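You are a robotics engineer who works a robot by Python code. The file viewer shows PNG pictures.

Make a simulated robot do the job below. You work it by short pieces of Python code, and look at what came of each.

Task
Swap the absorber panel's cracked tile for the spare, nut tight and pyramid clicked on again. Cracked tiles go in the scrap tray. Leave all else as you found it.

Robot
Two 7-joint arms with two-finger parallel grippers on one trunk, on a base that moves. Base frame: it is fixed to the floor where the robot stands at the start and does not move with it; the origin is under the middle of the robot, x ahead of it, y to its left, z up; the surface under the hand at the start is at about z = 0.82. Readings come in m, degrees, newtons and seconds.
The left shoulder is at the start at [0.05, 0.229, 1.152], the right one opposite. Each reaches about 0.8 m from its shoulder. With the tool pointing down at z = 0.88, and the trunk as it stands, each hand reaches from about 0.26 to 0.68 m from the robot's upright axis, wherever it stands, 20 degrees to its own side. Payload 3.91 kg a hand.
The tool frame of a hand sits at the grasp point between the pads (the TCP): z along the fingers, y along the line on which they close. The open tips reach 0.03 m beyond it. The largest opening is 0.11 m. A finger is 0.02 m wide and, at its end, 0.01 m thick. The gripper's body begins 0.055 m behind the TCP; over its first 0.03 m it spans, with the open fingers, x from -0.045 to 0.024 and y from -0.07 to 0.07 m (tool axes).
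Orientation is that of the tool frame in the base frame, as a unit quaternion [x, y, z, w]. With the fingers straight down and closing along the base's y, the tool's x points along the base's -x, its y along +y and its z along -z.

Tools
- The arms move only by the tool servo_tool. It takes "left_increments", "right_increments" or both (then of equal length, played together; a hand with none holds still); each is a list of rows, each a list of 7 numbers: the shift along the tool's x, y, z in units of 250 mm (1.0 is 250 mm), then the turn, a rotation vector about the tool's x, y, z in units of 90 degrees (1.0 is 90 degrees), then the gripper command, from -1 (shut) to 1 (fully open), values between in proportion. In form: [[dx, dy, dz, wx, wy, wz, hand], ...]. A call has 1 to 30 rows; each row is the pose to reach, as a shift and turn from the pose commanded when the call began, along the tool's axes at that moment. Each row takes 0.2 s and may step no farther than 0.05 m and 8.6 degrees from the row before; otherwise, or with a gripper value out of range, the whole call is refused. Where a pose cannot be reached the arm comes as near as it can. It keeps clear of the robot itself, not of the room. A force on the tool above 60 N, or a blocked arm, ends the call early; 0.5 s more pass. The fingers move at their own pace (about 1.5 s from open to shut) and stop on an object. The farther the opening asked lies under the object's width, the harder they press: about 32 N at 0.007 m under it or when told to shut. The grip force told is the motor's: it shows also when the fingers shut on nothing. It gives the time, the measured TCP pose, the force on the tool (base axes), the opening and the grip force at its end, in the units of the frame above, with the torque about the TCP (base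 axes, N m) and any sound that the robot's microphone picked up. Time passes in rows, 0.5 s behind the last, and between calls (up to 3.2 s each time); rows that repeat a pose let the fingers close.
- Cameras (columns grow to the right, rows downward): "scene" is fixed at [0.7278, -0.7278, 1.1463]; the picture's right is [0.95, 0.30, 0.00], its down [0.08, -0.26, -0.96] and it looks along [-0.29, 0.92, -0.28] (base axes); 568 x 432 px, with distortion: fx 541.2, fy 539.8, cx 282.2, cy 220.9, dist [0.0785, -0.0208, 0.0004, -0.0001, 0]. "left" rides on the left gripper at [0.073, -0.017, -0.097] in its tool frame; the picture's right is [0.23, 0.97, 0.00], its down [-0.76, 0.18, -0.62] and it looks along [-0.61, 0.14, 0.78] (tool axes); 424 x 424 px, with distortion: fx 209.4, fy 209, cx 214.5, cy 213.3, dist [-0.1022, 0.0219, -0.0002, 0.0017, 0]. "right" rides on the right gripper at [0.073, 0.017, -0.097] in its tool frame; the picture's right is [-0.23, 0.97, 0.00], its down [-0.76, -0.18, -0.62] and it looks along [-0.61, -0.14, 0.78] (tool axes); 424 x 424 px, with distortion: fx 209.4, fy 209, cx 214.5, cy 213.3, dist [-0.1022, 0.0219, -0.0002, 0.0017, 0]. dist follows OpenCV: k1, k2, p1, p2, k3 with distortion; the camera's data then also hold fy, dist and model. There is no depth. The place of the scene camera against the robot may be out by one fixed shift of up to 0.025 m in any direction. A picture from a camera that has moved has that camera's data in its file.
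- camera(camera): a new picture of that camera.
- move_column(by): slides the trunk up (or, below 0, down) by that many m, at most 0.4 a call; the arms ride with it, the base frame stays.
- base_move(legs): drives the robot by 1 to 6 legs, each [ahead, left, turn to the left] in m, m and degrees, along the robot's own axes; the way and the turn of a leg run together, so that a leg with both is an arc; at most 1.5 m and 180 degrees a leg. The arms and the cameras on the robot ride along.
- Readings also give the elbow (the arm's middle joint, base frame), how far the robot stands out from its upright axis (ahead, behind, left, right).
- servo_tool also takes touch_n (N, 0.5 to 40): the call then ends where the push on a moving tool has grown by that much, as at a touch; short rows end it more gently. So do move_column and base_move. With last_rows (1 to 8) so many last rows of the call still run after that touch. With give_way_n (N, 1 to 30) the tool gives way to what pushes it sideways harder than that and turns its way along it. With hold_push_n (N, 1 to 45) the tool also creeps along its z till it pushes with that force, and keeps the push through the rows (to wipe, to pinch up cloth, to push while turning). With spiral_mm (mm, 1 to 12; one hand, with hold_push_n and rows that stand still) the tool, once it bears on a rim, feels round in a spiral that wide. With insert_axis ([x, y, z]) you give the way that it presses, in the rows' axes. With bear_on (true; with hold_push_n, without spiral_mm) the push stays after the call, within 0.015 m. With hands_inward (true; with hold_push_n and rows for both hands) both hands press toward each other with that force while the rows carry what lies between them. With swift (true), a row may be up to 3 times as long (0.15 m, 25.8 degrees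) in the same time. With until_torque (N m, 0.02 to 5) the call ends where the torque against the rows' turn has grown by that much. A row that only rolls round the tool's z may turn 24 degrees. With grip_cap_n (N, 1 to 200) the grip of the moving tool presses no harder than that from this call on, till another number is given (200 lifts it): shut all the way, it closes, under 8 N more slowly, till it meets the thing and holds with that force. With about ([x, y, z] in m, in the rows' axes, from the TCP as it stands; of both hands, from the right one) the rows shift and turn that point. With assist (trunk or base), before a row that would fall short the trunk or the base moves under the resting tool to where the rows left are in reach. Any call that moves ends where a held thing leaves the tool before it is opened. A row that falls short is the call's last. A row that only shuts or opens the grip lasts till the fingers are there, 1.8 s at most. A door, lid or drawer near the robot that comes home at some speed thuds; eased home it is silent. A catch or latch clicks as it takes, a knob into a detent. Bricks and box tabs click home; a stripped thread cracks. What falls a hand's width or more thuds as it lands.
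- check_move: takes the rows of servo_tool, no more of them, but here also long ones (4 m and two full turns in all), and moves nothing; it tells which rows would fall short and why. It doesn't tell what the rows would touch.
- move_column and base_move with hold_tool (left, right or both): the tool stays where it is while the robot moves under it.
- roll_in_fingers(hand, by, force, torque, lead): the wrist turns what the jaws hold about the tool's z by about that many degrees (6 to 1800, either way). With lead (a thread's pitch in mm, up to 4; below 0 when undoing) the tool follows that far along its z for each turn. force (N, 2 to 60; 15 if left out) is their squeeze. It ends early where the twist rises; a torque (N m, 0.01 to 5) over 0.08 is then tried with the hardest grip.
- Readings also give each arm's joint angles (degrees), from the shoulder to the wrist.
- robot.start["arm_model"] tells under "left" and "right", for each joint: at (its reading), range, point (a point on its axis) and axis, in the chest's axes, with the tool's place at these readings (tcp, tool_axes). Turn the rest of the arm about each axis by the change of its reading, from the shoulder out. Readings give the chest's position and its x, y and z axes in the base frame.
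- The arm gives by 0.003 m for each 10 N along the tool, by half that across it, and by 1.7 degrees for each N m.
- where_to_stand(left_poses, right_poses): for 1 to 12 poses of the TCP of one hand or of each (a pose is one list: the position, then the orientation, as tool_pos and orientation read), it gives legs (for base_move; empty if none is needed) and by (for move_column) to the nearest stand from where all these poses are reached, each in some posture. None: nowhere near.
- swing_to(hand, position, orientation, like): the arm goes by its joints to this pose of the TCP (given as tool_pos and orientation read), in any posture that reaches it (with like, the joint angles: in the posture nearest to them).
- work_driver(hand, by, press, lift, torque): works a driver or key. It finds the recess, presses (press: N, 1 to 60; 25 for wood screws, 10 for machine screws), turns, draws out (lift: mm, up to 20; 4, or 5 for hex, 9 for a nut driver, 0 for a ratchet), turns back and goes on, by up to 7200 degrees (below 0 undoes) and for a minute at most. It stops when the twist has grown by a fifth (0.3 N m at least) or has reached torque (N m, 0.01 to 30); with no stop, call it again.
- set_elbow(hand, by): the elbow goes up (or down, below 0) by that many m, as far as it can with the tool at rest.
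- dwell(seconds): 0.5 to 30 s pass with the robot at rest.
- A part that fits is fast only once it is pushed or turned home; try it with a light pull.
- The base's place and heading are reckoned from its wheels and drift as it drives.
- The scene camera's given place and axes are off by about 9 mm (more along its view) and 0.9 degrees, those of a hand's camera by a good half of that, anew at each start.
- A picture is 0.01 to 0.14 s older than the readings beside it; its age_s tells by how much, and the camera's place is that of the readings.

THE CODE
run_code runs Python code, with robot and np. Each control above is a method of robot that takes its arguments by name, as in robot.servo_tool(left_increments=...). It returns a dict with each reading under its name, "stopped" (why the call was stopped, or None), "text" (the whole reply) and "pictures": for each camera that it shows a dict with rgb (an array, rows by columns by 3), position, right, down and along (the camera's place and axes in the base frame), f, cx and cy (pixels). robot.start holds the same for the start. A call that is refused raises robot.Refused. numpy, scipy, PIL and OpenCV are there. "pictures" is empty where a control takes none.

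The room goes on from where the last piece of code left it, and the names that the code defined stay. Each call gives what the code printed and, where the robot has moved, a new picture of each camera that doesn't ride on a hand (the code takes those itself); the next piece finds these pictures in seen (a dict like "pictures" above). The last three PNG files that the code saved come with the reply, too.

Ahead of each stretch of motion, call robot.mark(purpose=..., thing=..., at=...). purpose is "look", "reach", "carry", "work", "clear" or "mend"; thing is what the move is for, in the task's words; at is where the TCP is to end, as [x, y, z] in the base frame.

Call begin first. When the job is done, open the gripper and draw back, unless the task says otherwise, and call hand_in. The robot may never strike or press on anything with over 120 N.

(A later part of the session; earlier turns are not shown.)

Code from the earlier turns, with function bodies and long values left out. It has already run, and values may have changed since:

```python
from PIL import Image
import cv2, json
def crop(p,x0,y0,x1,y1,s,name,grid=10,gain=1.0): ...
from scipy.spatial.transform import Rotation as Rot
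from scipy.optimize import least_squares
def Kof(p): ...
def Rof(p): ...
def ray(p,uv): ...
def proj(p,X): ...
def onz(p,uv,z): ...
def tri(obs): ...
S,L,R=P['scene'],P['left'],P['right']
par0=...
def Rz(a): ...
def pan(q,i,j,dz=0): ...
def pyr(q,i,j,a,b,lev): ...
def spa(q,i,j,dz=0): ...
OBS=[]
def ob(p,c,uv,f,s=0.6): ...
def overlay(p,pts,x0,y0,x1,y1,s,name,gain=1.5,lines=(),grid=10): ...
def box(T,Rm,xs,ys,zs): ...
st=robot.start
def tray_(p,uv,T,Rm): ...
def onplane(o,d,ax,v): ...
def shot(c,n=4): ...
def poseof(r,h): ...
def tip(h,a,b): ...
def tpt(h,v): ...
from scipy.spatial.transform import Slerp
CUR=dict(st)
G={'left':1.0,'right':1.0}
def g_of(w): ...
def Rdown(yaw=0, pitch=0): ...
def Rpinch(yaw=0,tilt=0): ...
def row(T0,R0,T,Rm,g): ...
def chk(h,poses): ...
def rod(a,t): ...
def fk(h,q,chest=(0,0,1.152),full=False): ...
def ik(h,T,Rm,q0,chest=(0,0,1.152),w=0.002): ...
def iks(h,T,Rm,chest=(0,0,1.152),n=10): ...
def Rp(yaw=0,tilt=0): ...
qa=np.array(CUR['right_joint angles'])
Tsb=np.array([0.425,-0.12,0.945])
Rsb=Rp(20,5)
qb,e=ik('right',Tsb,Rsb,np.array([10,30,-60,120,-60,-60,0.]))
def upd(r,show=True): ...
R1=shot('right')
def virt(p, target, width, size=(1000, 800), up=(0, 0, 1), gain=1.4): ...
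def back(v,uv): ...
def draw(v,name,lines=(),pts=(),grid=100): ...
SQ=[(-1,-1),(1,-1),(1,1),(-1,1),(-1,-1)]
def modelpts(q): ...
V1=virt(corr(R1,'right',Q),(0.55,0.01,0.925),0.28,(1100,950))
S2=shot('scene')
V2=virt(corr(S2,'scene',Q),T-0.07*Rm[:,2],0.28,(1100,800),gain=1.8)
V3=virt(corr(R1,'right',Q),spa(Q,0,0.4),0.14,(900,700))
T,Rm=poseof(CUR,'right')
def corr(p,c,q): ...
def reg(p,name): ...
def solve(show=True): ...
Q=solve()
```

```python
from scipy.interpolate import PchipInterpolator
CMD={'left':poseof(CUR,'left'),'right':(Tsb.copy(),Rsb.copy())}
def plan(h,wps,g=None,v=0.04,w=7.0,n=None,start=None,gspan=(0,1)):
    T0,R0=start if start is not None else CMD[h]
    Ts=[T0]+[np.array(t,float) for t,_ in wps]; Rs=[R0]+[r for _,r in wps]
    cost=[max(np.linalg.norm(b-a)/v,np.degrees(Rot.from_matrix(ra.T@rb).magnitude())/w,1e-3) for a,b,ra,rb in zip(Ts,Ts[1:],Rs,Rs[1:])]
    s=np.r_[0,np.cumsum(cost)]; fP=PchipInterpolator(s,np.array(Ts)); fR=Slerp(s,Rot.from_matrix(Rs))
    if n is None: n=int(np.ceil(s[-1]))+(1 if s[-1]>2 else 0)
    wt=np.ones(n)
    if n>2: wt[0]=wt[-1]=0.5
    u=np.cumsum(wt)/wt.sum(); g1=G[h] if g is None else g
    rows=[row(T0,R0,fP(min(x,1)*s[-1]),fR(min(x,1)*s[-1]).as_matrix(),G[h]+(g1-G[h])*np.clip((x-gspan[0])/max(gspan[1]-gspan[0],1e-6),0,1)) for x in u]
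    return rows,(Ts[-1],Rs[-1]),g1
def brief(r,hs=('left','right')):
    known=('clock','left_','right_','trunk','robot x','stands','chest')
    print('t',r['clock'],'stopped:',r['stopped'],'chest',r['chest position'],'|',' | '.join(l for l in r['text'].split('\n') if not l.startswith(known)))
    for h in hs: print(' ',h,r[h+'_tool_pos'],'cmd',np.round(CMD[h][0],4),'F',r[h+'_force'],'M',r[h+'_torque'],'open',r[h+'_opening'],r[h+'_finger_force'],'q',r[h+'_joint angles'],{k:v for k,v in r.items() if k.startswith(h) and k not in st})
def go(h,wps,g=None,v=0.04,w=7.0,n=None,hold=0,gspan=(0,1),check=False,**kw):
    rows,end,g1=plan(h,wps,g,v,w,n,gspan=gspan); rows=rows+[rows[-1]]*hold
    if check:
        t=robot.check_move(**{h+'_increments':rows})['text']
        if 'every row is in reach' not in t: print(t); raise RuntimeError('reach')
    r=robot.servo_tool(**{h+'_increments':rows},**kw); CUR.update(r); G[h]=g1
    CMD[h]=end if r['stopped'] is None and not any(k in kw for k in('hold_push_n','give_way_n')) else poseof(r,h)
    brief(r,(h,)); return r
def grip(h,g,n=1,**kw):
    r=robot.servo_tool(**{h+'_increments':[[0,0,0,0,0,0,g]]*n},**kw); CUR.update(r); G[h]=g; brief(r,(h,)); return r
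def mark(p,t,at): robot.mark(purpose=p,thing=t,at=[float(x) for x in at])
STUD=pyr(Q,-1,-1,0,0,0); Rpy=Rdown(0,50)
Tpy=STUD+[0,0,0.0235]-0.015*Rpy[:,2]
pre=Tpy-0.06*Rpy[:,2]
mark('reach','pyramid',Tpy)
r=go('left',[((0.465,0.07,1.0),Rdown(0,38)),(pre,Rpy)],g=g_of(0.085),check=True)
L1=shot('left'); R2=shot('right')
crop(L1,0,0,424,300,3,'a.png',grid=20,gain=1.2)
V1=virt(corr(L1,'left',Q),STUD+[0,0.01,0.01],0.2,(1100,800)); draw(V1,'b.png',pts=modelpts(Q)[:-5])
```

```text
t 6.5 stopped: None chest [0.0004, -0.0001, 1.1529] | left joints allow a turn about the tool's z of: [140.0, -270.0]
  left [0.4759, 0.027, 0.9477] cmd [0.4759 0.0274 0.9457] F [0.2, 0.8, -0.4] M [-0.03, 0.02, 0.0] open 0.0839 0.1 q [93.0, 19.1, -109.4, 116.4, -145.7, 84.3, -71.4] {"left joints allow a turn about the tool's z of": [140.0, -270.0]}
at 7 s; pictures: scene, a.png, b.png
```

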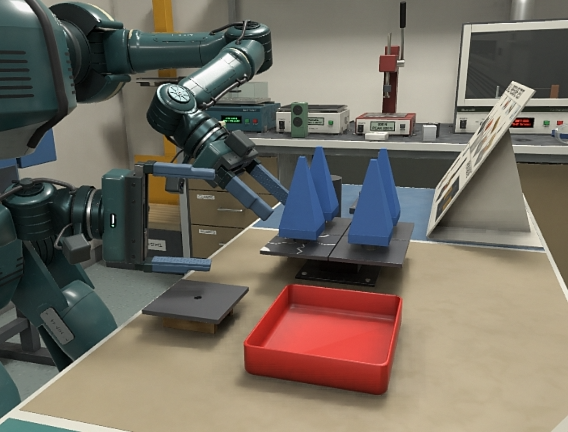

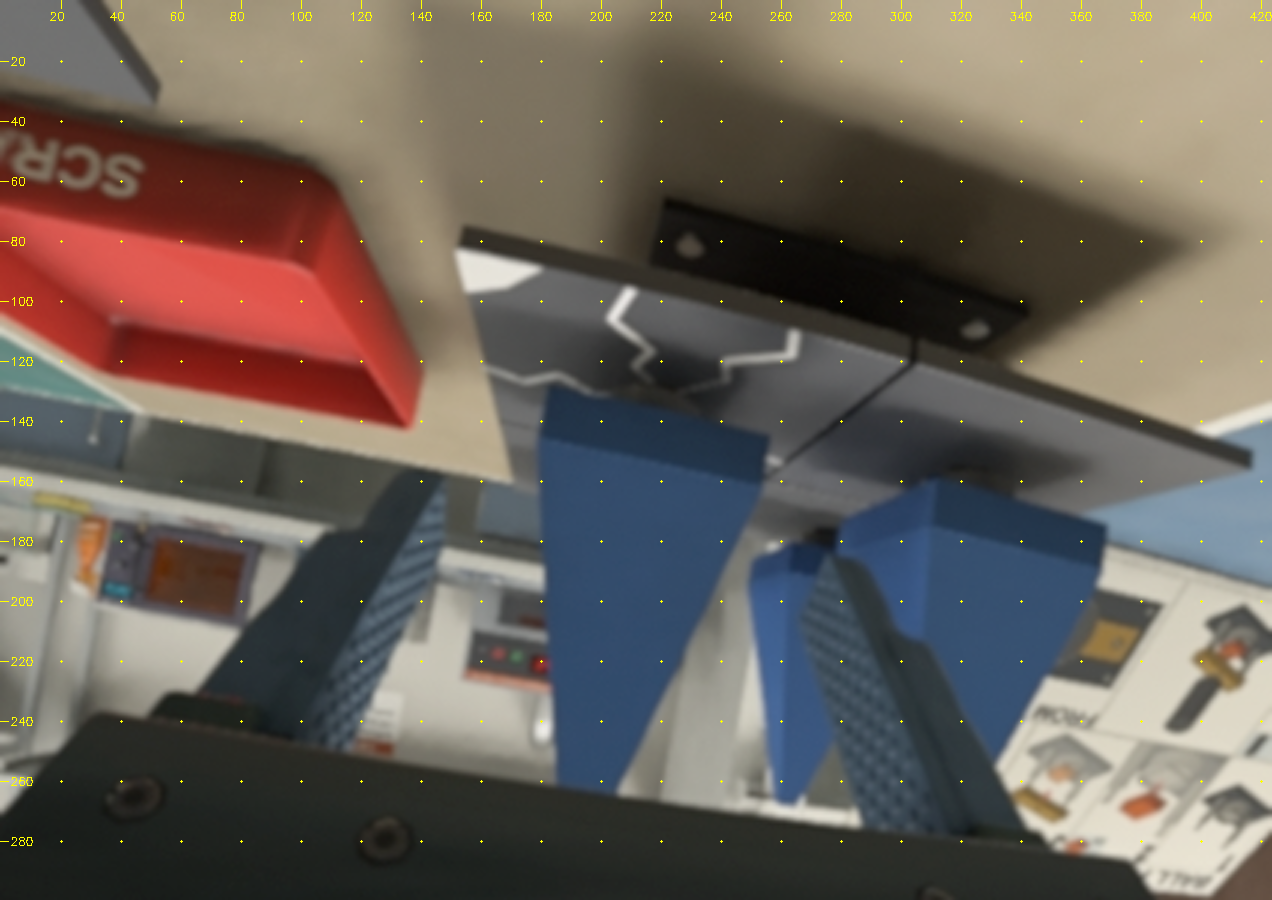

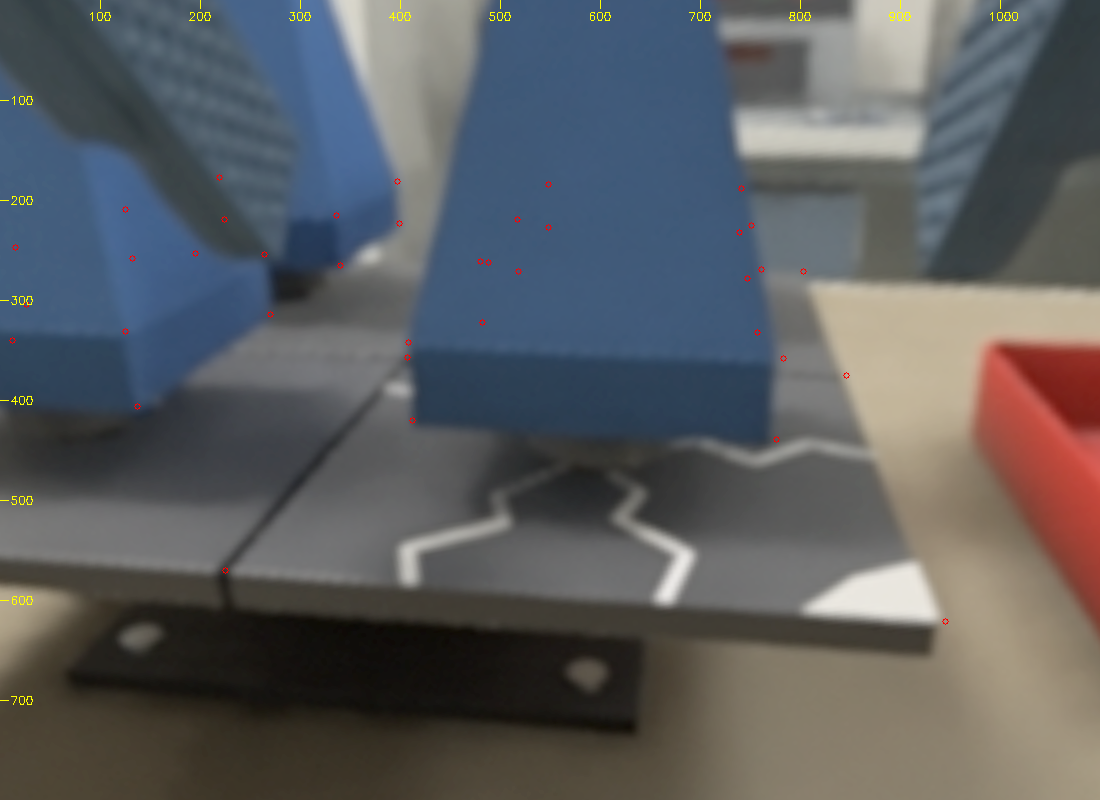

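```python
reg(L1,'L1')
for uv,f in [((938,623),lambda q:pan(q,-1,-1)),((931,656),lambda q:pan(q,-1,-1,-q['th'])),((222,572),lambda q:pan(q,-1,0)),((808,282),lambda q:pan(q,1,-1)),((770,443),lambda q:pyr(q,-1,-1,-1,-1,'zb')),((775,362),lambda q:pyr(q,-1,-1,-1,-1,'zs')),
  ((414,425),lambda q:pyr(q,-1,-1,-1,1,'zb')),((410,347),lambda q:pyr(q,-1,-1,-1,1,'zs')),((133,413),lambda q:pyr(q,-1,1,-1,-1,'zb')),
  ((636,732),lambda q:np.array([q['px'],q['py'],q['tz']])+Rz(q['pyaw'])@np.array([-q['bp'],-q['bp'],0])),((70,686),lambda q:np.array([q['px'],q['py'],q['tz']])+Rz(q['pyaw'])@np.array([-q['bp'],q['bp'],0]))]: ob(L1,'left',back(V1,uv),f,0.6)
ob(L1,'left',(417,155.5),lambda q:pan(q,-1,1),1)
Q=solve(); STUD=pyr(Q,-1,-1,0,0,0); print('stud',STUD); Sc=corr(S,'scene',Q)
MNT={'left':(np.array([0.073,-0.017,-0.097]),np.array([[0.228,0.9737,0],[-0.7612,0.178,-0.6236],[-0.6072,0.142,0.7817]])),'right':(np.array([0.073,0.017,-0.097]),np.array([[-0.228,0.9737,0],[-0.7612,-0.178,-0.6236],[-0.6072,-0.142,0.7817]]))}
def toolof(p,h):
    Rm=Rof(p).T@MNT[h][1]; return p['position']-Rm@MNT[h][0],Rm
print(toolof(L1,'left')[0],fk('left',CUR['left_joint angles'],CUR['chest position'])[0])
Tpy=STUD+[0,0,0.0235]-0.015*Rpy[:,2]
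assert np.linalg.norm(STUD-[0.5334,0.0274,0.874])<0.003
mark('reach','pyramid',Tpy)
r=go('left',[(Tpy,Rpy)],v=0.018)
if r['stopped'] is None: r=grip('left',-1)
L2=shot('left'); R2=shot('right')
draw(virt(corr(R2,'right',Q),(0.52,0.027,0.93),0.25,(1000,850)),'a.png')
draw(virt(corr(L2,'left',Q),STUD+[0,0.0,0.02],0.16,(900,700)),'b.png')
```

```text
px=0.5847±0.0006, py=0.0788±0.0006, pz=0.8736±0.0006, pyaw=0.0004±0.0026, T=0.0997±0.0004, gap=0.0025±0.0004, th=0.0051±0.0003, b=0.0279±0.0001, zb=0.0160±0.0003, zs=0.0289±0.0003, zt=0.1313±0.0005, sx=0.4444±0.0007, sy=-0.1469±0.0006, sz=0.8488±0.0007, syaw=0.0021±0.0039, tz=0.8188±0.0008, bp=0.0594±0.0003, scenet0=0.0138±0.0027, scener0=0.0038±0.0024, scenet1=0.0104±0.0020, scener1=-0.0018±0.0032, scenet2=0.0073±0.0021, scener2=-0.0125±0.0016, leftt0=0.0023±0.0006, leftr0=0.0047±0.0031, leftt1=-0.0021±0.0007, leftr1=0.0006±0.0031, leftt2=0.0041±0.0007, leftr2=-0.0036±0.0023, rightt0=-0.0044±0.0007, rightr0=-0.0020±0.0025, rightt1=0.0013±0.0008, rightr1=-0.0076±0.0023, rightt2=-0.0040±0.0008, rightr2=-0.0018±0.0021, fw=0.0097±0.0002, fz=0.0296±0.0005, fo=0.0557±0.0003
res [0.5 0.3 0.9 1.  0.1 0.4 0.2 0.3 0.3 0.7 1.1 1.1 0.2 0.2 0.7 0.5 1.1 0.5 0.3 0.6 0.4 0.4 0.7 0.8 0.5 1.  1.3 0.5 1.1 0.4 0.4 0.3 1.  0.3 0.1 1.6 0.9
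 2.  0.5 0.2 0.4 0.6 0.1 0.8 0.5 0.3 1.4 2.1 0.7 1.3 0.2 0.5 0.6 1.  0.7 0.6 0.9 0.4 0.2 0.2 0.6 0.7 0.7 0.4 0.3 0.3 0.8 0.1 0.5 0.4 0.1 0.2 0.4 1.7
 1.3 0.5 0.4 0.8 0.7 2.7 0.  0.4 0.9 0.9 1.3 1.1 0.5 0.5]
stud [0.5336 0.0276 0.8736]
[0.4759 0.027  0.946 ] [0.4767 0.0268 0.9469]
t 7.9 stopped: None chest [0.0004, -0.0002, 1.1529] | left joints allow a turn about the tool's z of: [130.0, -270.0]
  left [0.5229, 0.0282, 0.9059] cmd [0.5221 0.0276 0.9068] F [-0.5, 0.2, 1.1] M [-0.01, 0.0, 0.0] open 0.0839 0.0 q [89.1, 17.9, -112.1, 105.0, -149.5, 75.3, -74.1] {"left joints allow a turn about the tool's z of": [130.0, -270.0]}
t 9.1 stopped: None chest [0.0004, -0.0002, 1.1529] | left joints allow a turn about the tool's z of: [130.0, -270.0] | heard: pop
  left [0.5229, 0.028, 0.9056] cmd [0.5221 0.0276 0.9068] F [-0.5, 0.0, 0.5] M [0.04, -0.02, 0.01] open 0.0555 31.9 q [89.0, 17.9, -112.1, 105.0, -149.5, 75.3, -74.1] {'left_mean force': [0.03, -0.09, 0.06], "left joints allow a turn about the tool's z of": [130.0, -270.0]}
at 9 s; pictures: scene, a.png, b.png
```

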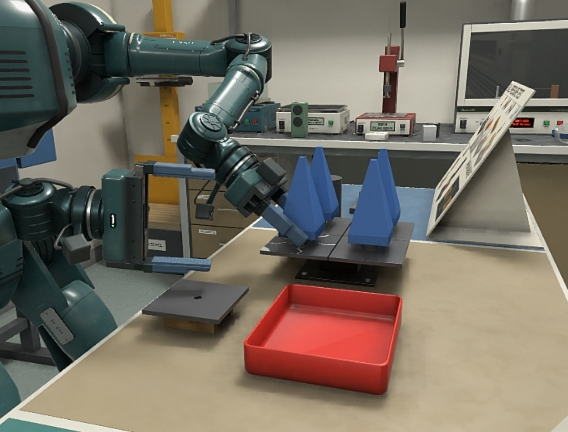

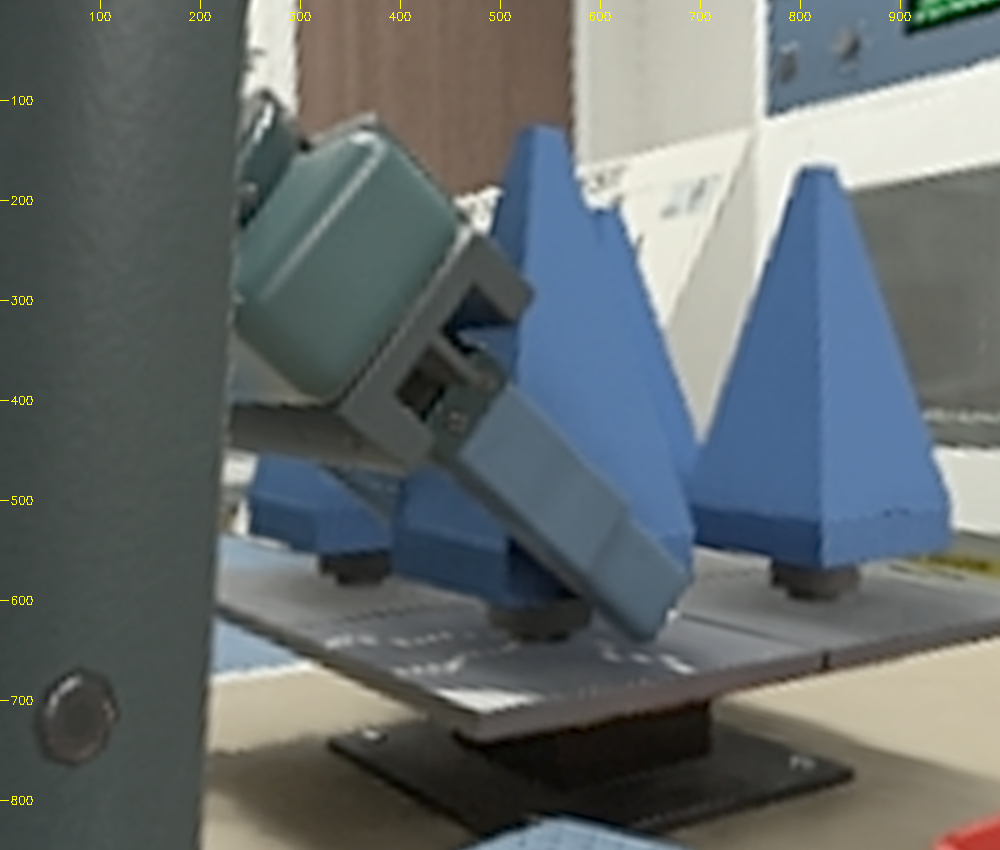

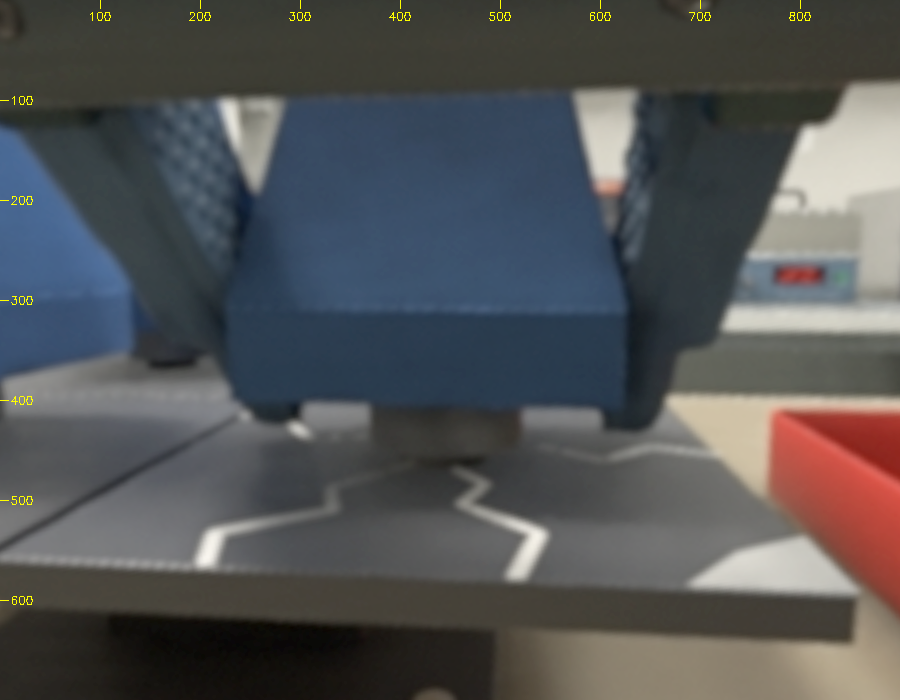

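```python
PYR_GRASP=(CMD['left'][0].copy(),CMD['left'][1].copy()); PYR_MEAS=toolof(L2,'left'); print(PYR_MEAS[0])
mark('work','pyramid',Tpy+[0,0,0.05])
T0_,R0_=CMD['left']
rows=[row(T0_,R0_,T0_+[0,0,d],R0_,-1) for d in (0.002,0.005,0.009,0.015,0.024,0.036,0.046,0.05)]
r=robot.servo_tool(left_increments=rows); CUR.update(r); CMD['left']=(T0_+[0,0,0.05],R0_) if r['stopped'] is None else poseof(r,'left'); brief(r,('left',))
L3=shot('left'); R3=shot('right'); S3=shot('scene')
VR=virt(corr(R3,'right',Q),STUD+[0,0,0.03],0.14,(1000,850)); draw(VR,'a.png',pts=[STUD+[0,0,z] for z in (0,.01,.02,.03,.04)])
VL=virt(corr(L3,'left',Q),STUD+[0,0.0,0.03],0.14,(1000,850)); draw(VL,'b.png',pts=[STUD+[0,0,z] for z in (0,.01,.02,.03,.04)])
VS=virt(corr(S3,'scene',Q),STUD+[0,0.0,0.03],0.14,(1000,850)); draw(VS,'c.png',pts=[STUD+[0,0,z] for z in (0,.01,.02,.03,.04)])
```

```text
[0.5231 0.029  0.9058]
t 11.1 stopped: None chest [0.0004, -0.0002, 1.1529] | left joints allow a turn about the tool's z of: [130.0, -280.0]
  left [0.5225, 0.0276, 0.9568] cmd [0.5221 0.0276 0.9568] F [0.9, -0.2, 0.4] M [-0.03, 0.05, 0.0] open 0.0555 31.4 q [94.4, 19.3, -108.5, 108.1, -143.1, 77.4, -77.5] {"left joints allow a turn about the tool's z of": [130.0, -280.0]}
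at 11 s; pictures: scene, a.png, b.png, c.png
```

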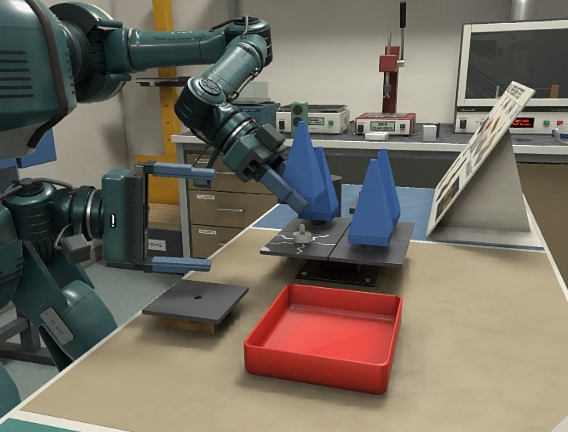

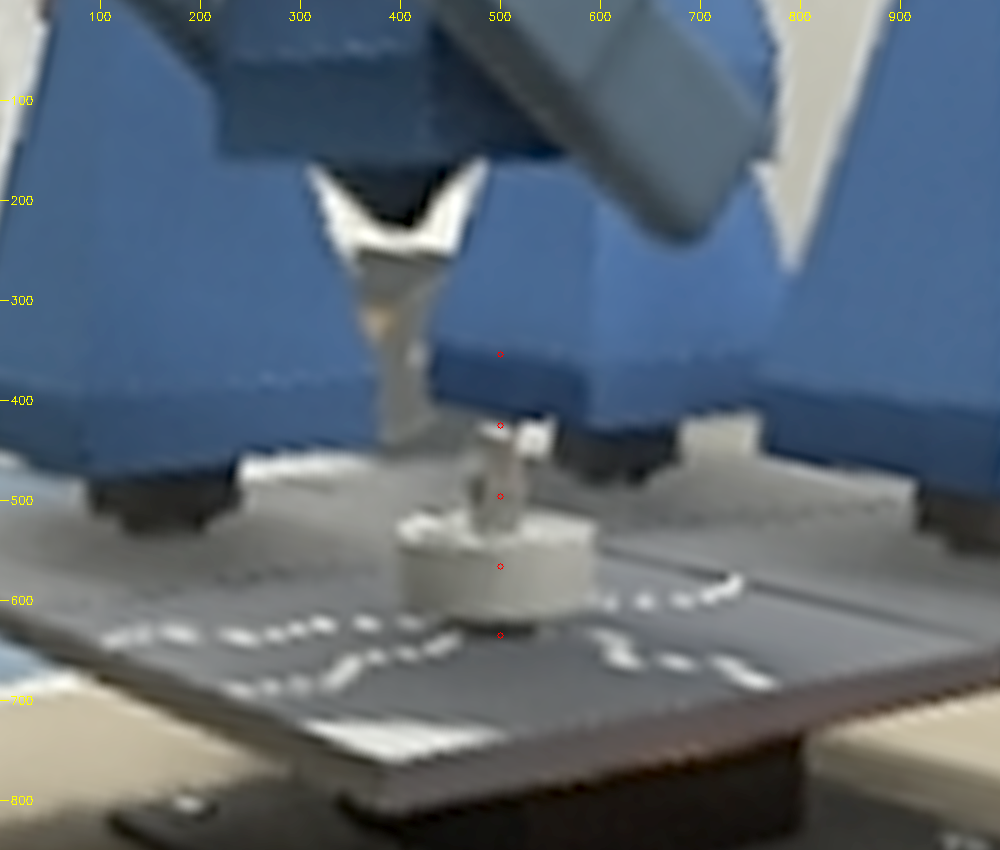

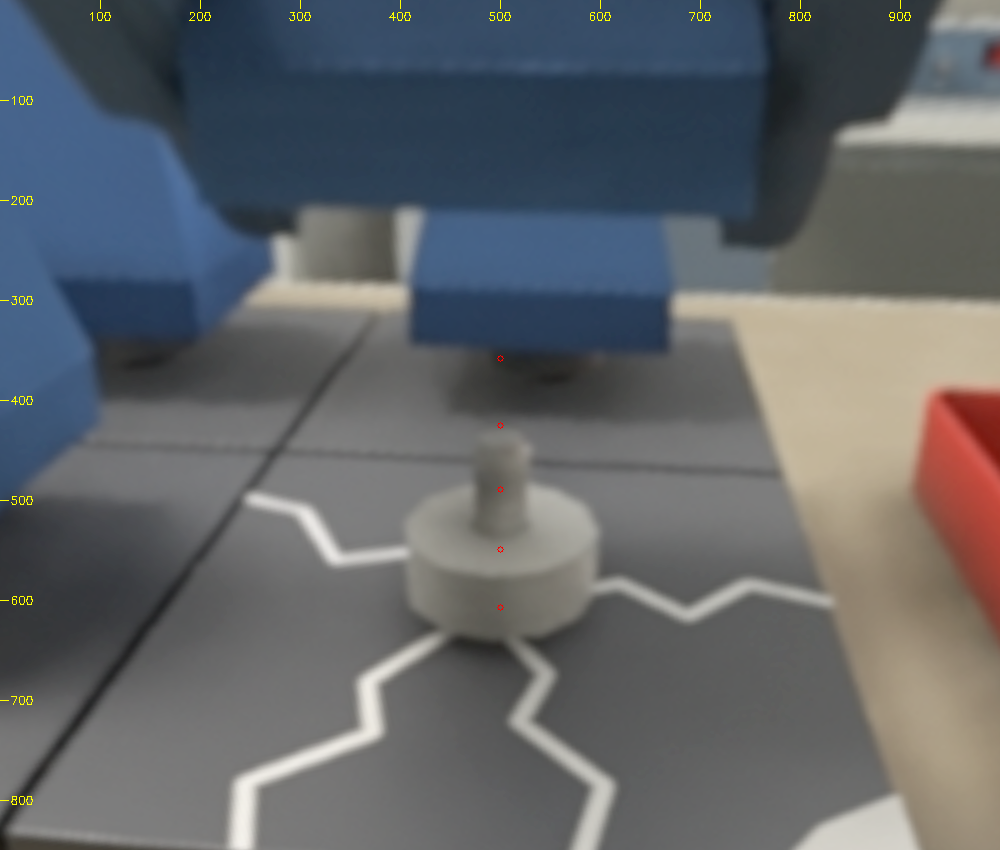

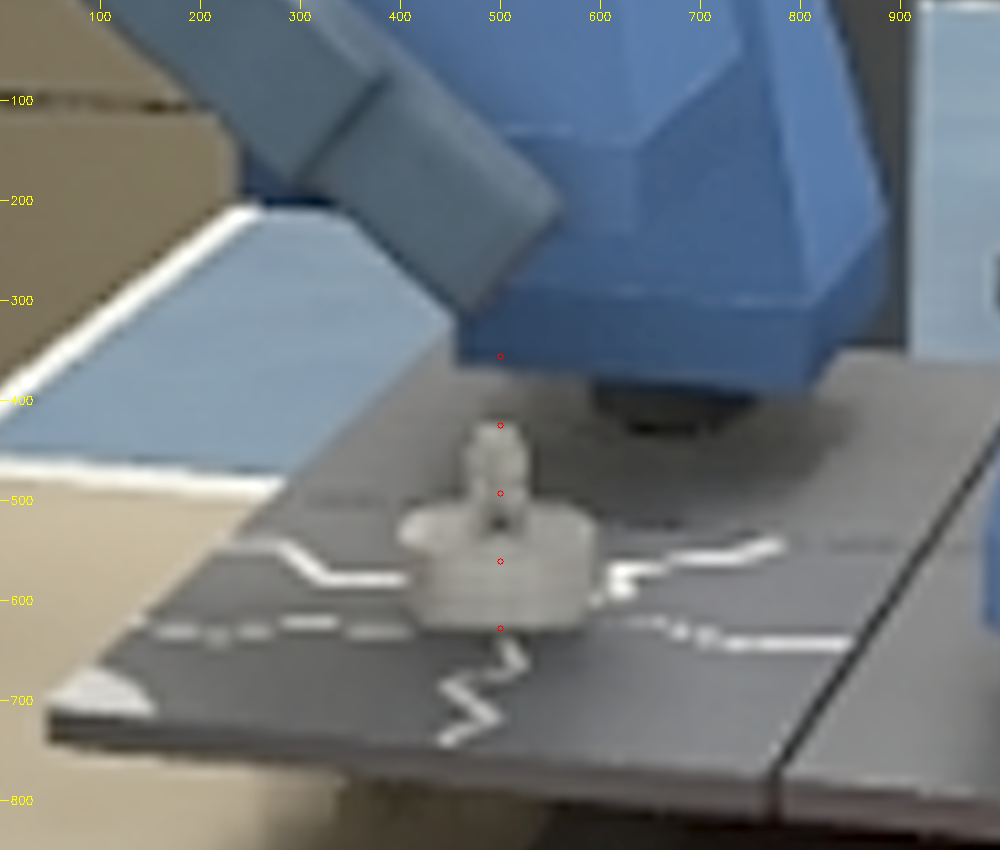

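```python
ASIDE=(np.array([0.425,0.165,1.0]),Rdown(-30,50))
Rn=Rdown(60,0); Tn_pre=STUD+[0,0,0.075]
lrows,lend,_=plan('left',[((0.455,0.05,0.975),Rdown(-8,50)),ASIDE],v=0.03)
Rmid=Slerp([0,1],Rot.from_matrix([Rsb,Rn]))(0.6).as_matrix()
rrows,rend,rg=plan('right',[((0.49,-0.05,0.965),Rmid),(Tn_pre,Rn)],g=g_of(0.044),w=7.5,gspan=(0,0.6))
rrows=[[0,0,0,0,0,0,1.0]]*2+rrows
lrows=lrows+[lrows[-1]]*(len(rrows)-len(lrows))
print(len(rrows),robot.check_move(left_increments=lrows,right_increments=rrows)['text'])
T0_,R0_=CMD['right']
ex=[row(T0_,R0_,STUD+[0,0,0.034],Rdown(y,0),rg) for y in (60,150,60,-30)]
print(robot.check_move(left_increments=lrows+[lrows[-1]]*4,right_increments=rrows+ex)['text'])
print(ik('right',STUD+[0,0,0.034],Rn,np.array([60,20,-80,60,80,-80,0.])))
```

```text
16 every row is in reach
every row is in reach
(array([ 85.5438,   1.2183, -93.5765,  59.1991,  88.0388, -84.5689,  -1.7882]), np.float64(0.00014031602501607727))
at 11 s; pictures: scene
```

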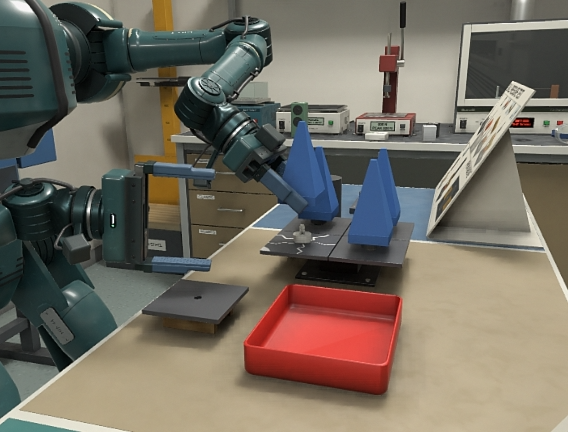

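```python
mark('reach','nut',STUD+[0,0,0.034])
r=robot.servo_tool(left_increments=lrows,right_increments=rrows); CUR.update(r)
assert r['stopped'] is None, r['text']
CMD['left']=lend;CMD['right']=rend;G['right']=rg; brief(r)
L4=shot('left'); R4=shot('right'); S4=shot('scene')
def circ(c,rad,n=36): return [np.array(c)+[rad*np.cos(a),rad*np.sin(a),0] for a in np.linspace(0,2*np.pi,n+1)]
VR=virt(corr(R4,'right',Q),STUD+[0,0,0.015],0.16,(1100,950)); draw(VR,'a.png',pts=[STUD+[0,0,z] for z in (.015,.026)]+modelpts(Q)[:9],lines=[circ(STUD+[0,0,.015],.014)])
VL=virt(corr(L4,'left',Q),STUD+[0,0.0,0.03],0.22,(900,700)); draw(VL,'b.png',pts=[STUD+[0,0,z] for z in (0,.015,.03)])
print(toolof(R4,'right')[0])
```

```text
t 14.8 stopped: None chest [0.0004, -0.0003, 1.1524] | left joints allow a turn about the tool's z of: [70.0, -360.0] | right joints allow a turn about the tool's z of: [180.0, -170.0]
  left [0.4244, 0.163, 1.0005] cmd [0.425 0.165 1.   ] F [-0.1, 0.2, -0.1] M [0.01, -0.01, 0.01] open 0.0555 32.1 q [110.9, 66.3, -119.9, 139.2, -138.1, 44.8, -115.0] {"left joints allow a turn about the tool's z of": [70.0, -360.0]}
  right [0.5337, 0.0269, 0.948] cmd [0.5336 0.0276 0.9486] F [-0.2, -0.2, 0.0] M [-0.01, -0.02, 0.0] open 0.044 0.3 q [65.7, -7.4, -46.5, 60.3, 42.4, -112.1, -12.1] {"right joints allow a turn about the tool's z of": [180.0, -170.0]}
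[0.5331 0.0276 0.9485]
at 15 s; pictures: scene, a.png, b.png
```

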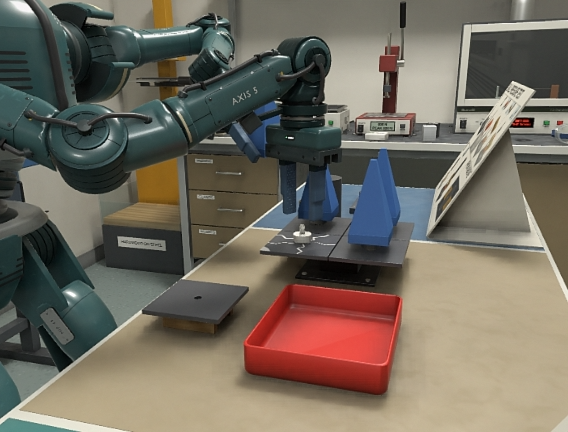

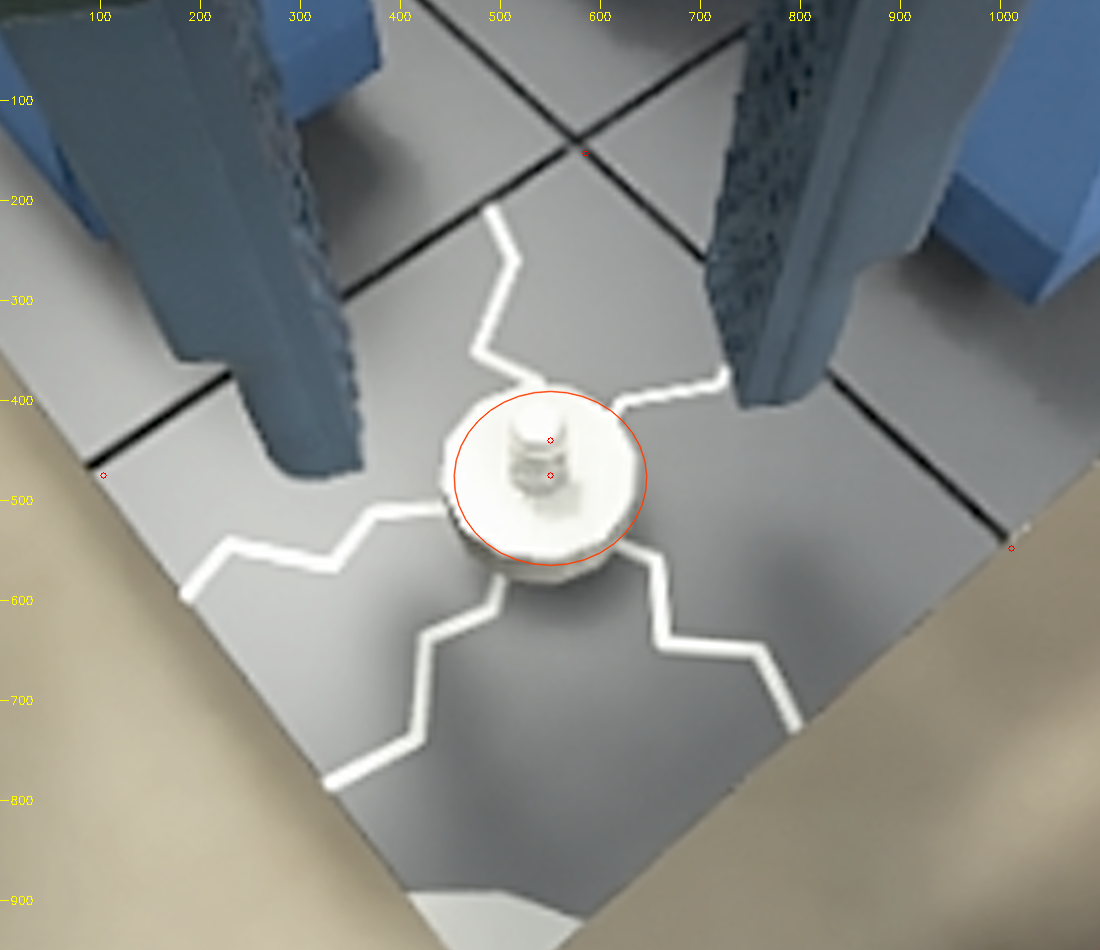

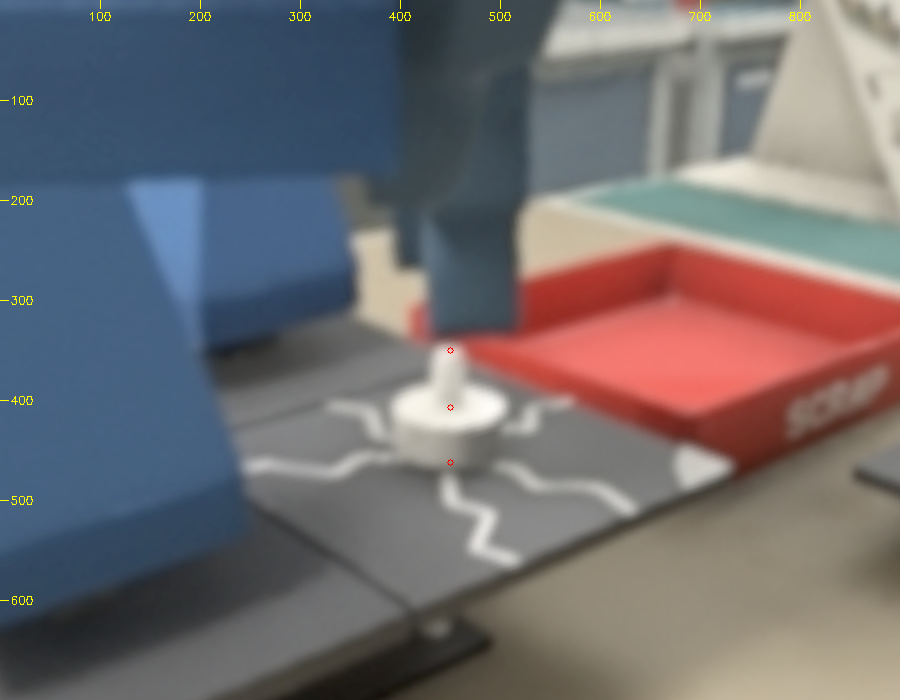

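```python
def fing(T,Rm,w):
    return sum([box(T,Rm,(-.0097,.0097),(s*w/2,s*(w/2+.01)),(.0296,0.0)) for s in(-1,1)],[])
def tips(T,Rm,w): return [T+Rm@np.array([x,s*(w/2),.0296]) for x in(-.0097,.0097) for s in(-1,1)]
T,Rm=toolof(R4,'right'); print(np.degrees(Rot.from_matrix(Rm@Rn.T).as_rotvec()))
VR=virt(corr(R4,'right',Q),STUD+[0,0,0.03],0.09,(1100,800),gain=0.9); draw(VR,'a.png',pts=tips(T,Rm,0.044))
VL=virt(corr(L4,'left',Q),STUD+[0,0.0,0.035],0.09,(800,800)); draw(VL,'b.png',lines=fing(T,Rm,.044)+[circ(STUD+[0,0,.015],.014)])
VS=virt(corr(S4,'scene',Q),STUD+[0,0.0,0.035],0.09,(800,800)); draw(VS,'c.png',lines=fing(T,Rm,.044)+[circ(STUD+[0,0,.015],.014)])
```

```text
[-0.0669 -0.0225  0.248 ]
at 15 s; pictures: a.png, b.png, c.png
```

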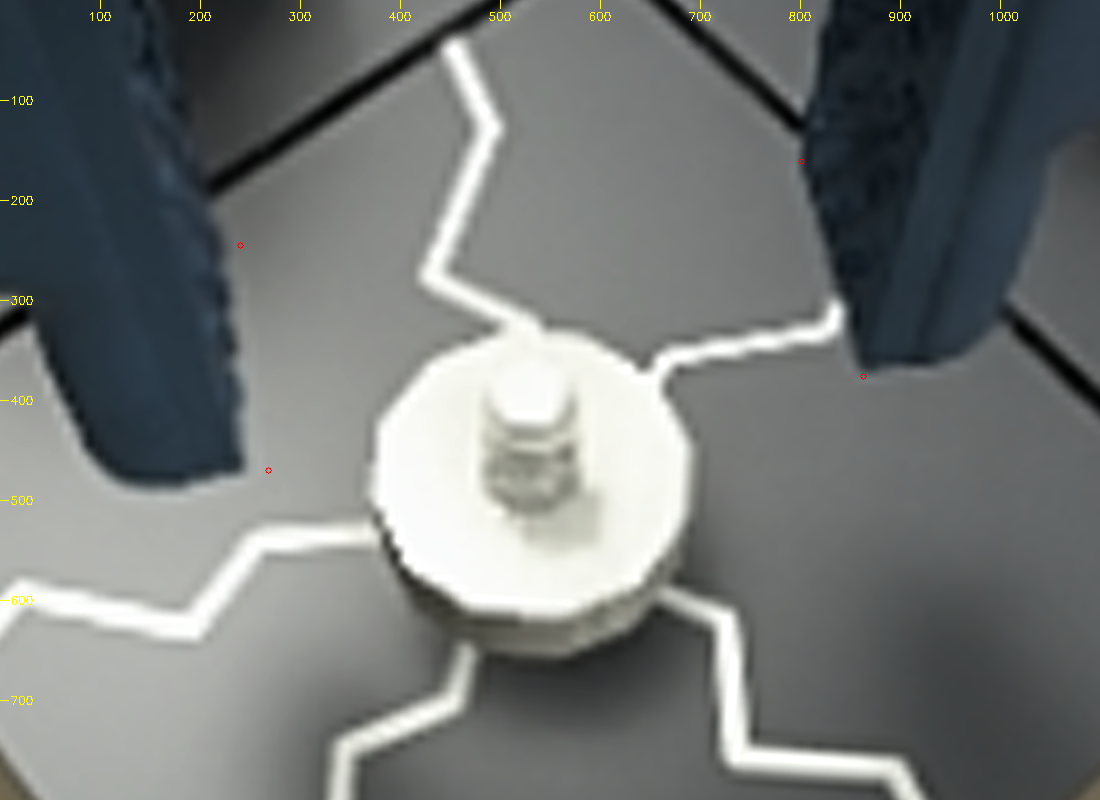

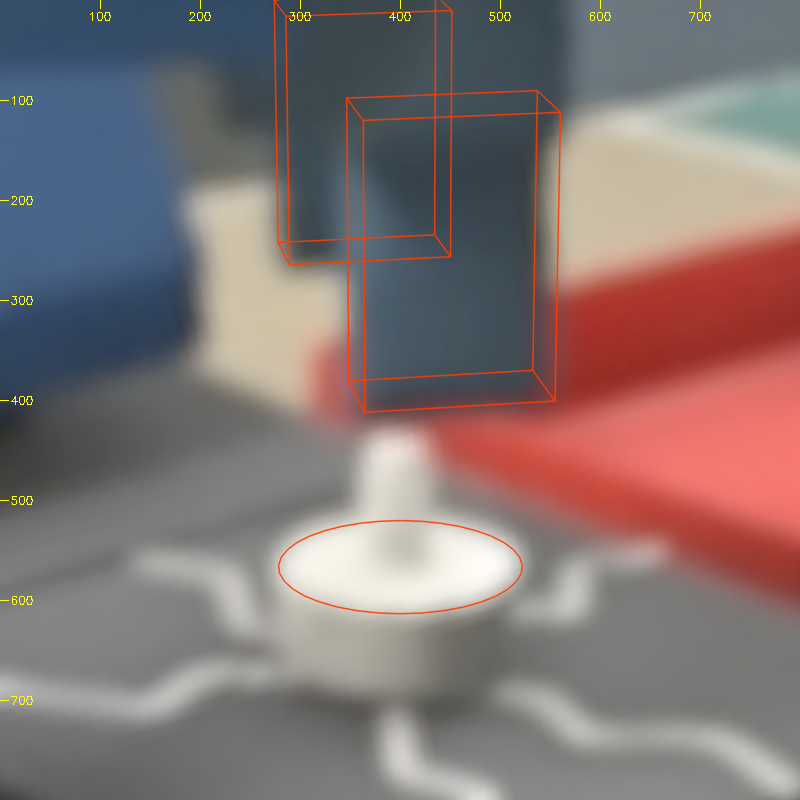

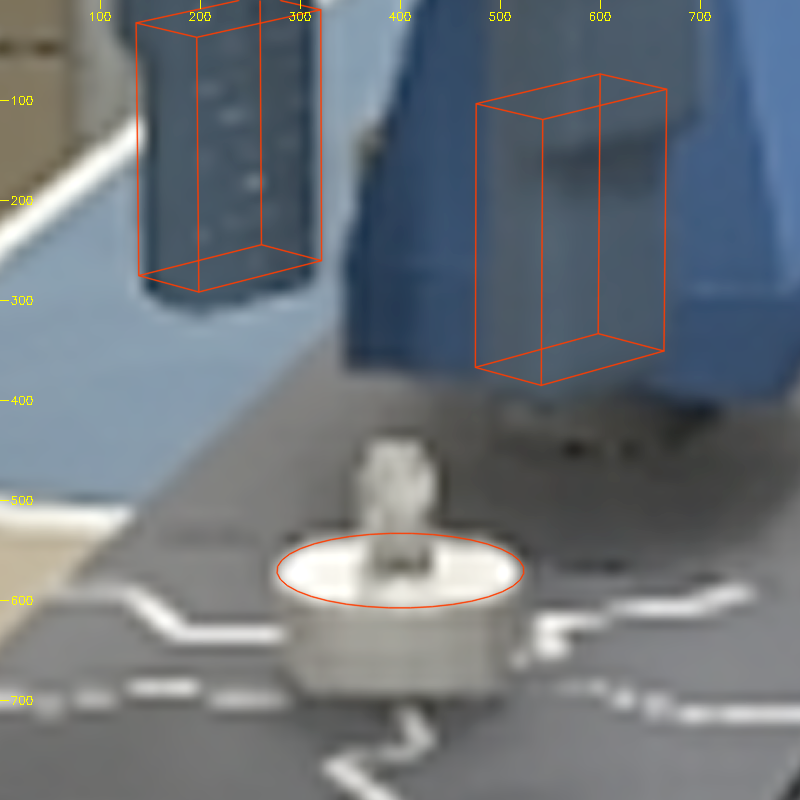

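```python
reg(R4,'R4');reg(L4,'L4')
par0['nh']=(0.015,0.001); par0['fe']=(0.0005,0.0005)
vs=[(692,455),(680,535),(625,597),(545,618),(460,604),(397,560),(370,495),(378,420),(425,362),(497,332),(585,337),(655,385)]
X=np.array([onz(VR,uv,STUD[2]+.015) for uv in vs]); c=X.mean(0); az=np.degrees(np.arctan2(*(X-c)[:,1::-1].T))
print(c,np.linalg.norm(X-c,axis=1).mean(),np.round(az),np.degrees(np.angle(np.exp(1j*np.radians(az*12)).mean()))/12)
ob(R4,'right',back(VR,proj(VR,c)[0]),lambda q:pyr(q,-1,-1,0,0,'nh'),0.35)
def owntip(p,h,uv,a,b,w,s=0.5):
    pt=dict(p); pt.pop('id',None); pt['position']=MNT[h][0]; pt['right'],pt['down'],pt['along']=MNT[h][1]
    ob(pt,h,uv,lambda q:np.array([a*q['fw'],b*(w/2+q['fe']),q['fz']]),s)
for uv,a,b in [((245,470),1,1),((860,369),1,-1),((802,160),-1,-1)]: owntip(R4,'right',back(VR,uv),a,b,0.044)
# replace the first own-tip observations by ones in the tool frame
old=OBS[48:56]; del OBS[48:56]
for o,(a,b) in zip(old,[(1,1),(-1,1),(1,-1),(-1,-1),(1,-1),(-1,-1),(1,1),(-1,1)]): owntip(o[0],o[1],o[2],a,b,0.11,o[4])
Vb=virt(corr(R4,'right',Q),STUD+[0,0,0.015],0.16,(1100,950))
for uv,f in [((576,141),lambda q:pan(q,0,0)),((87,466),lambda q:pan(q,-1,0)),((1007,540),lambda q:pan(q,0,-1))]: ob(R4,'right',back(Vb,uv),f,0.35)
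ob(L4,'left',back(VL,(400,562)),lambda q:pyr(q,-1,-1,0,0,'nh'),0.5)
ob(S4,'scene',back(VS,(396,570)),lambda q:pyr(q,-1,-1,0,0,'nh'),0.4)
for s_,duv in ((1,(0,21)),(-1,(2,18))):
    Xp=T+Rm@np.array([0,s_*0.027,0.0296]); ob(S4,'scene',back(VS,proj(VS,Xp)[0]+duv),lambda q,T=T,Rm=Rm,s_=s_:T+Rm@np.array([0,s_*0.027,q['fz']]),0.6)
Q=solve(); STUD_old=STUD; STUD=pyr(Q,-1,-1,0,0,0); print('stud',STUD,[round(Q[f'_R4n{i}'],4) for i in range(6)]); Sc=corr(S,'scene',Q)
```

```text
[0.5324 0.0295 0.8886] 0.014366982970665675 [ -33.  -64.  -94. -123. -154.  177.  149.  119.   90.   61.   29.   -3.] -2.2101985833842925
px=0.5843±0.0004, py=0.0789±0.0005, pz=0.8750±0.0005, pyaw=0.0005±0.0023, T=0.0994±0.0003, gap=0.0027±0.0004, th=0.0051±0.0003, b=0.0278±0.0001, zb=0.0159±0.0003, zs=0.0287±0.0003, zt=0.1309±0.0004, sx=0.4445±0.0006, sy=-0.1463±0.0006, sz=0.8500±0.0006, syaw=0.0017±0.0039, tz=0.8203±0.0006, bp=0.0593±0.0003, scenet0=0.0130±0.0025, scener0=0.0040±0.0024, scenet1=0.0091±0.0019, scener1=-0.0027±0.0030, scenet2=0.0094±0.0019, scener2=-0.0116±0.0015, leftt0=0.0020±0.0005, leftr0=0.0033±0.0031, leftt1=-0.0010±0.0006, leftr1=-0.0003±0.0029, leftt2=0.0043±0.0006, leftr2=-0.0046±0.0021, rightt0=-0.0052±0.0004, rightr0=-0.0016±0.0026, rightt1=0.0008±0.0005, rightr1=-0.0074±0.0025, rightt2=-0.0033±0.0006, rightr2=-0.0024±0.0017, fw=0.0096±0.0001, fz=0.0299±0.0004, fo=0.0550±0.0003, nh=0.0144±0.0005, fe=0.0009±0.0002
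res [0.8 0.1 0.9 1.  0.2 0.5 0.1 0.3 0.3 0.6 1.2 1.2 0.1 0.3 0.7 0.6 1.2 0.2 0.5 0.5 0.5 0.4 0.7 0.7 0.4 1.  1.1 0.6 1.  0.5 0.4 0.2 1.1 0.4 0.3 1.4 0.9
 2.  0.9 0.2 0.2 0.7 0.2 0.9 0.7 0.4 1.3 2.2 0.9 0.3 0.7 0.6 0.4 0.9 0.8 0.4 0.4 0.3 0.8 0.1 0.6 0.5 0.3 0.2 0.2 1.5 1.5 0.5 0.2 0.8 0.5 2.9 0.  0.4
 0.9 0.9 1.1 1.  0.5 0.5 1.9 0.2 0.8 0.5 0.8 1.4 0.1 0.1 0.6 0.8 0.5 0.6 0.8 0.5 1.  0.2 0.8 1.  0.5]
stud [0.5333 0.0278 0.875 ] [np.float64(0.0004), np.float64(-0.0003), np.float64(-0.0007), np.float64(-0.001), np.float64(0.0004), np.float64(-0.0002)]
at 15 s; pictures: none, as the robot has not moved
```

```python
Tn=STUD+[-0.0002,0.0002,0.0335]; Rn=Rdown(42.8,0)
mark('reach','nut',Tn)
r=go('right',[(Tn,Rn)],g=g_of(0.038),v=0.015,check=True)
assert r['stopped'] is None
R5=shot('right'); L5=shot('left'); S5=shot('scene'); print(toolof(R5,'right')[0])
VR=virt(corr(R5,'right',Q),STUD+[0,0,0.015],0.08,(900,700),gain=0.9); draw(VR,'a.png',pts=tips(*toolof(R5,'right'),0.040),lines=[circ(STUD+[0,0,.0145],.0143)])
mark('work','nut',Tn+[0,0,0.0015])
r=robot.roll_in_fingers(hand='right',by=-360,force=32,lead=-1.25,torque=1.0); CUR.update(r); brief(r,('right',)); print(r['text'])
R6=shot('right'); L6=shot('left'); S6=shot('scene'); print(toolof(R6,'right')[0])
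def side(ps,name,target,width=0.08,size=(600,600),lines=(),pts=(),gain=1.2):
    ims=[]
    for p,c in ps:
        v=virt(corr(p,c,Q),target,width,size,gain=gain); draw(v,'tmp.jpg',lines=lines,pts=pts); ims.append(np.array(Image.open('tmp.jpg')))
    Image.fromarray(np.hstack(ims)).save(name)
side([(R6,'right'),(L6,'left'),(S6,'scene')],'b.png',STUD+[0,0,.015],lines=[circ(STUD+[0,0,.0145],.0143)],size=(520,520))
```

```text
t 15.9 stopped: None chest [-0.0008, -0.0008, 1.1516] | right joints allow a turn about the tool's z of: [170.0, -180.0]
  right [0.533, 0.0278, 0.9083] cmd [0.5331 0.028  0.9085] F [0.3, 0.2, 0.4] M [0.0, 0.0, 0.0] open 0.038 0.1 q [63.2, -6.2, -50.7, 59.2, 43.4, -106.9, 5.4] {"right joints allow a turn about the tool's z of": [170.0, -180.0]}
[0.5319 0.0283 0.9063]
t 32.3 stopped: None chest [0.0005, 0.0002, 1.1521] | fingers rolled: -360.0 | strokes: 4
  right [0.533, 0.0267, 0.9111] cmd [0.5331 0.028  0.9085] F [-0.6, -0.4, -1.0] M [-0.01, 0.0, 0.01] open 0.0413 0.0 q [61.5, -7.9, -46.3, 59.5, 38.0, -109.0, 3.2] {'right_mean force': [-0.34, -0.04, -2.24]}
clock: 32.3
left_tool_pos: [0.4245, 0.1632, 1.0005]
left_orientation: [0.235, 0.875, -0.11, 0.408]
left_force: [0.1, 0.7, 0.9]
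left_mean force: [-0.24, -0.32, -0.08]
left_torque: [0.01, 0.01, -0.01]
left_opening: 0.0555
left_finger_force: 31.9
left_joint angles: [110.8, 66.3, -119.9, 139.2, -138.2, 44.8, -114.9]
left_elbow: [0.1837, 0.5051, 1.194]
right_tool_pos: [0.533, 0.0267, 0.9111]
right_orientation: [-0.368, 0.93, -0.004, 0.001]
right_force: [-0.6, -0.4, -1.0]
right_mean force: [-0.34, -0.04, -2.24]
right_torque: [-0.01, 0.0, 0.01]
right_opening: 0.0413
right_finger_force: 0.0
right_joint angles: [61.5, -7.9, -46.3, 59.5, 38.0, -109.0, 3.2]
right_elbow: [0.328, -0.1726, 1.0192]
trunk travel left (down, up): [-0.372, 0.131]
robot x, y, heading: [-0.0033, 0.0023, 0.0]
stands out: [0.589, 0.295, 0.57, 0.295]
chest position: [0.0005, 0.0002, 1.1521]
chest axes: [[1.0, 0.0, -0.0001], [0.0, 1.0, 0.0], [0.0001, 0.0, 1.0]]
fingers rolled: -360.0
strokes: 4
[0.5333 0.0281 0.9109]
at 32 s; pictures: scene, a.png, b.png
```

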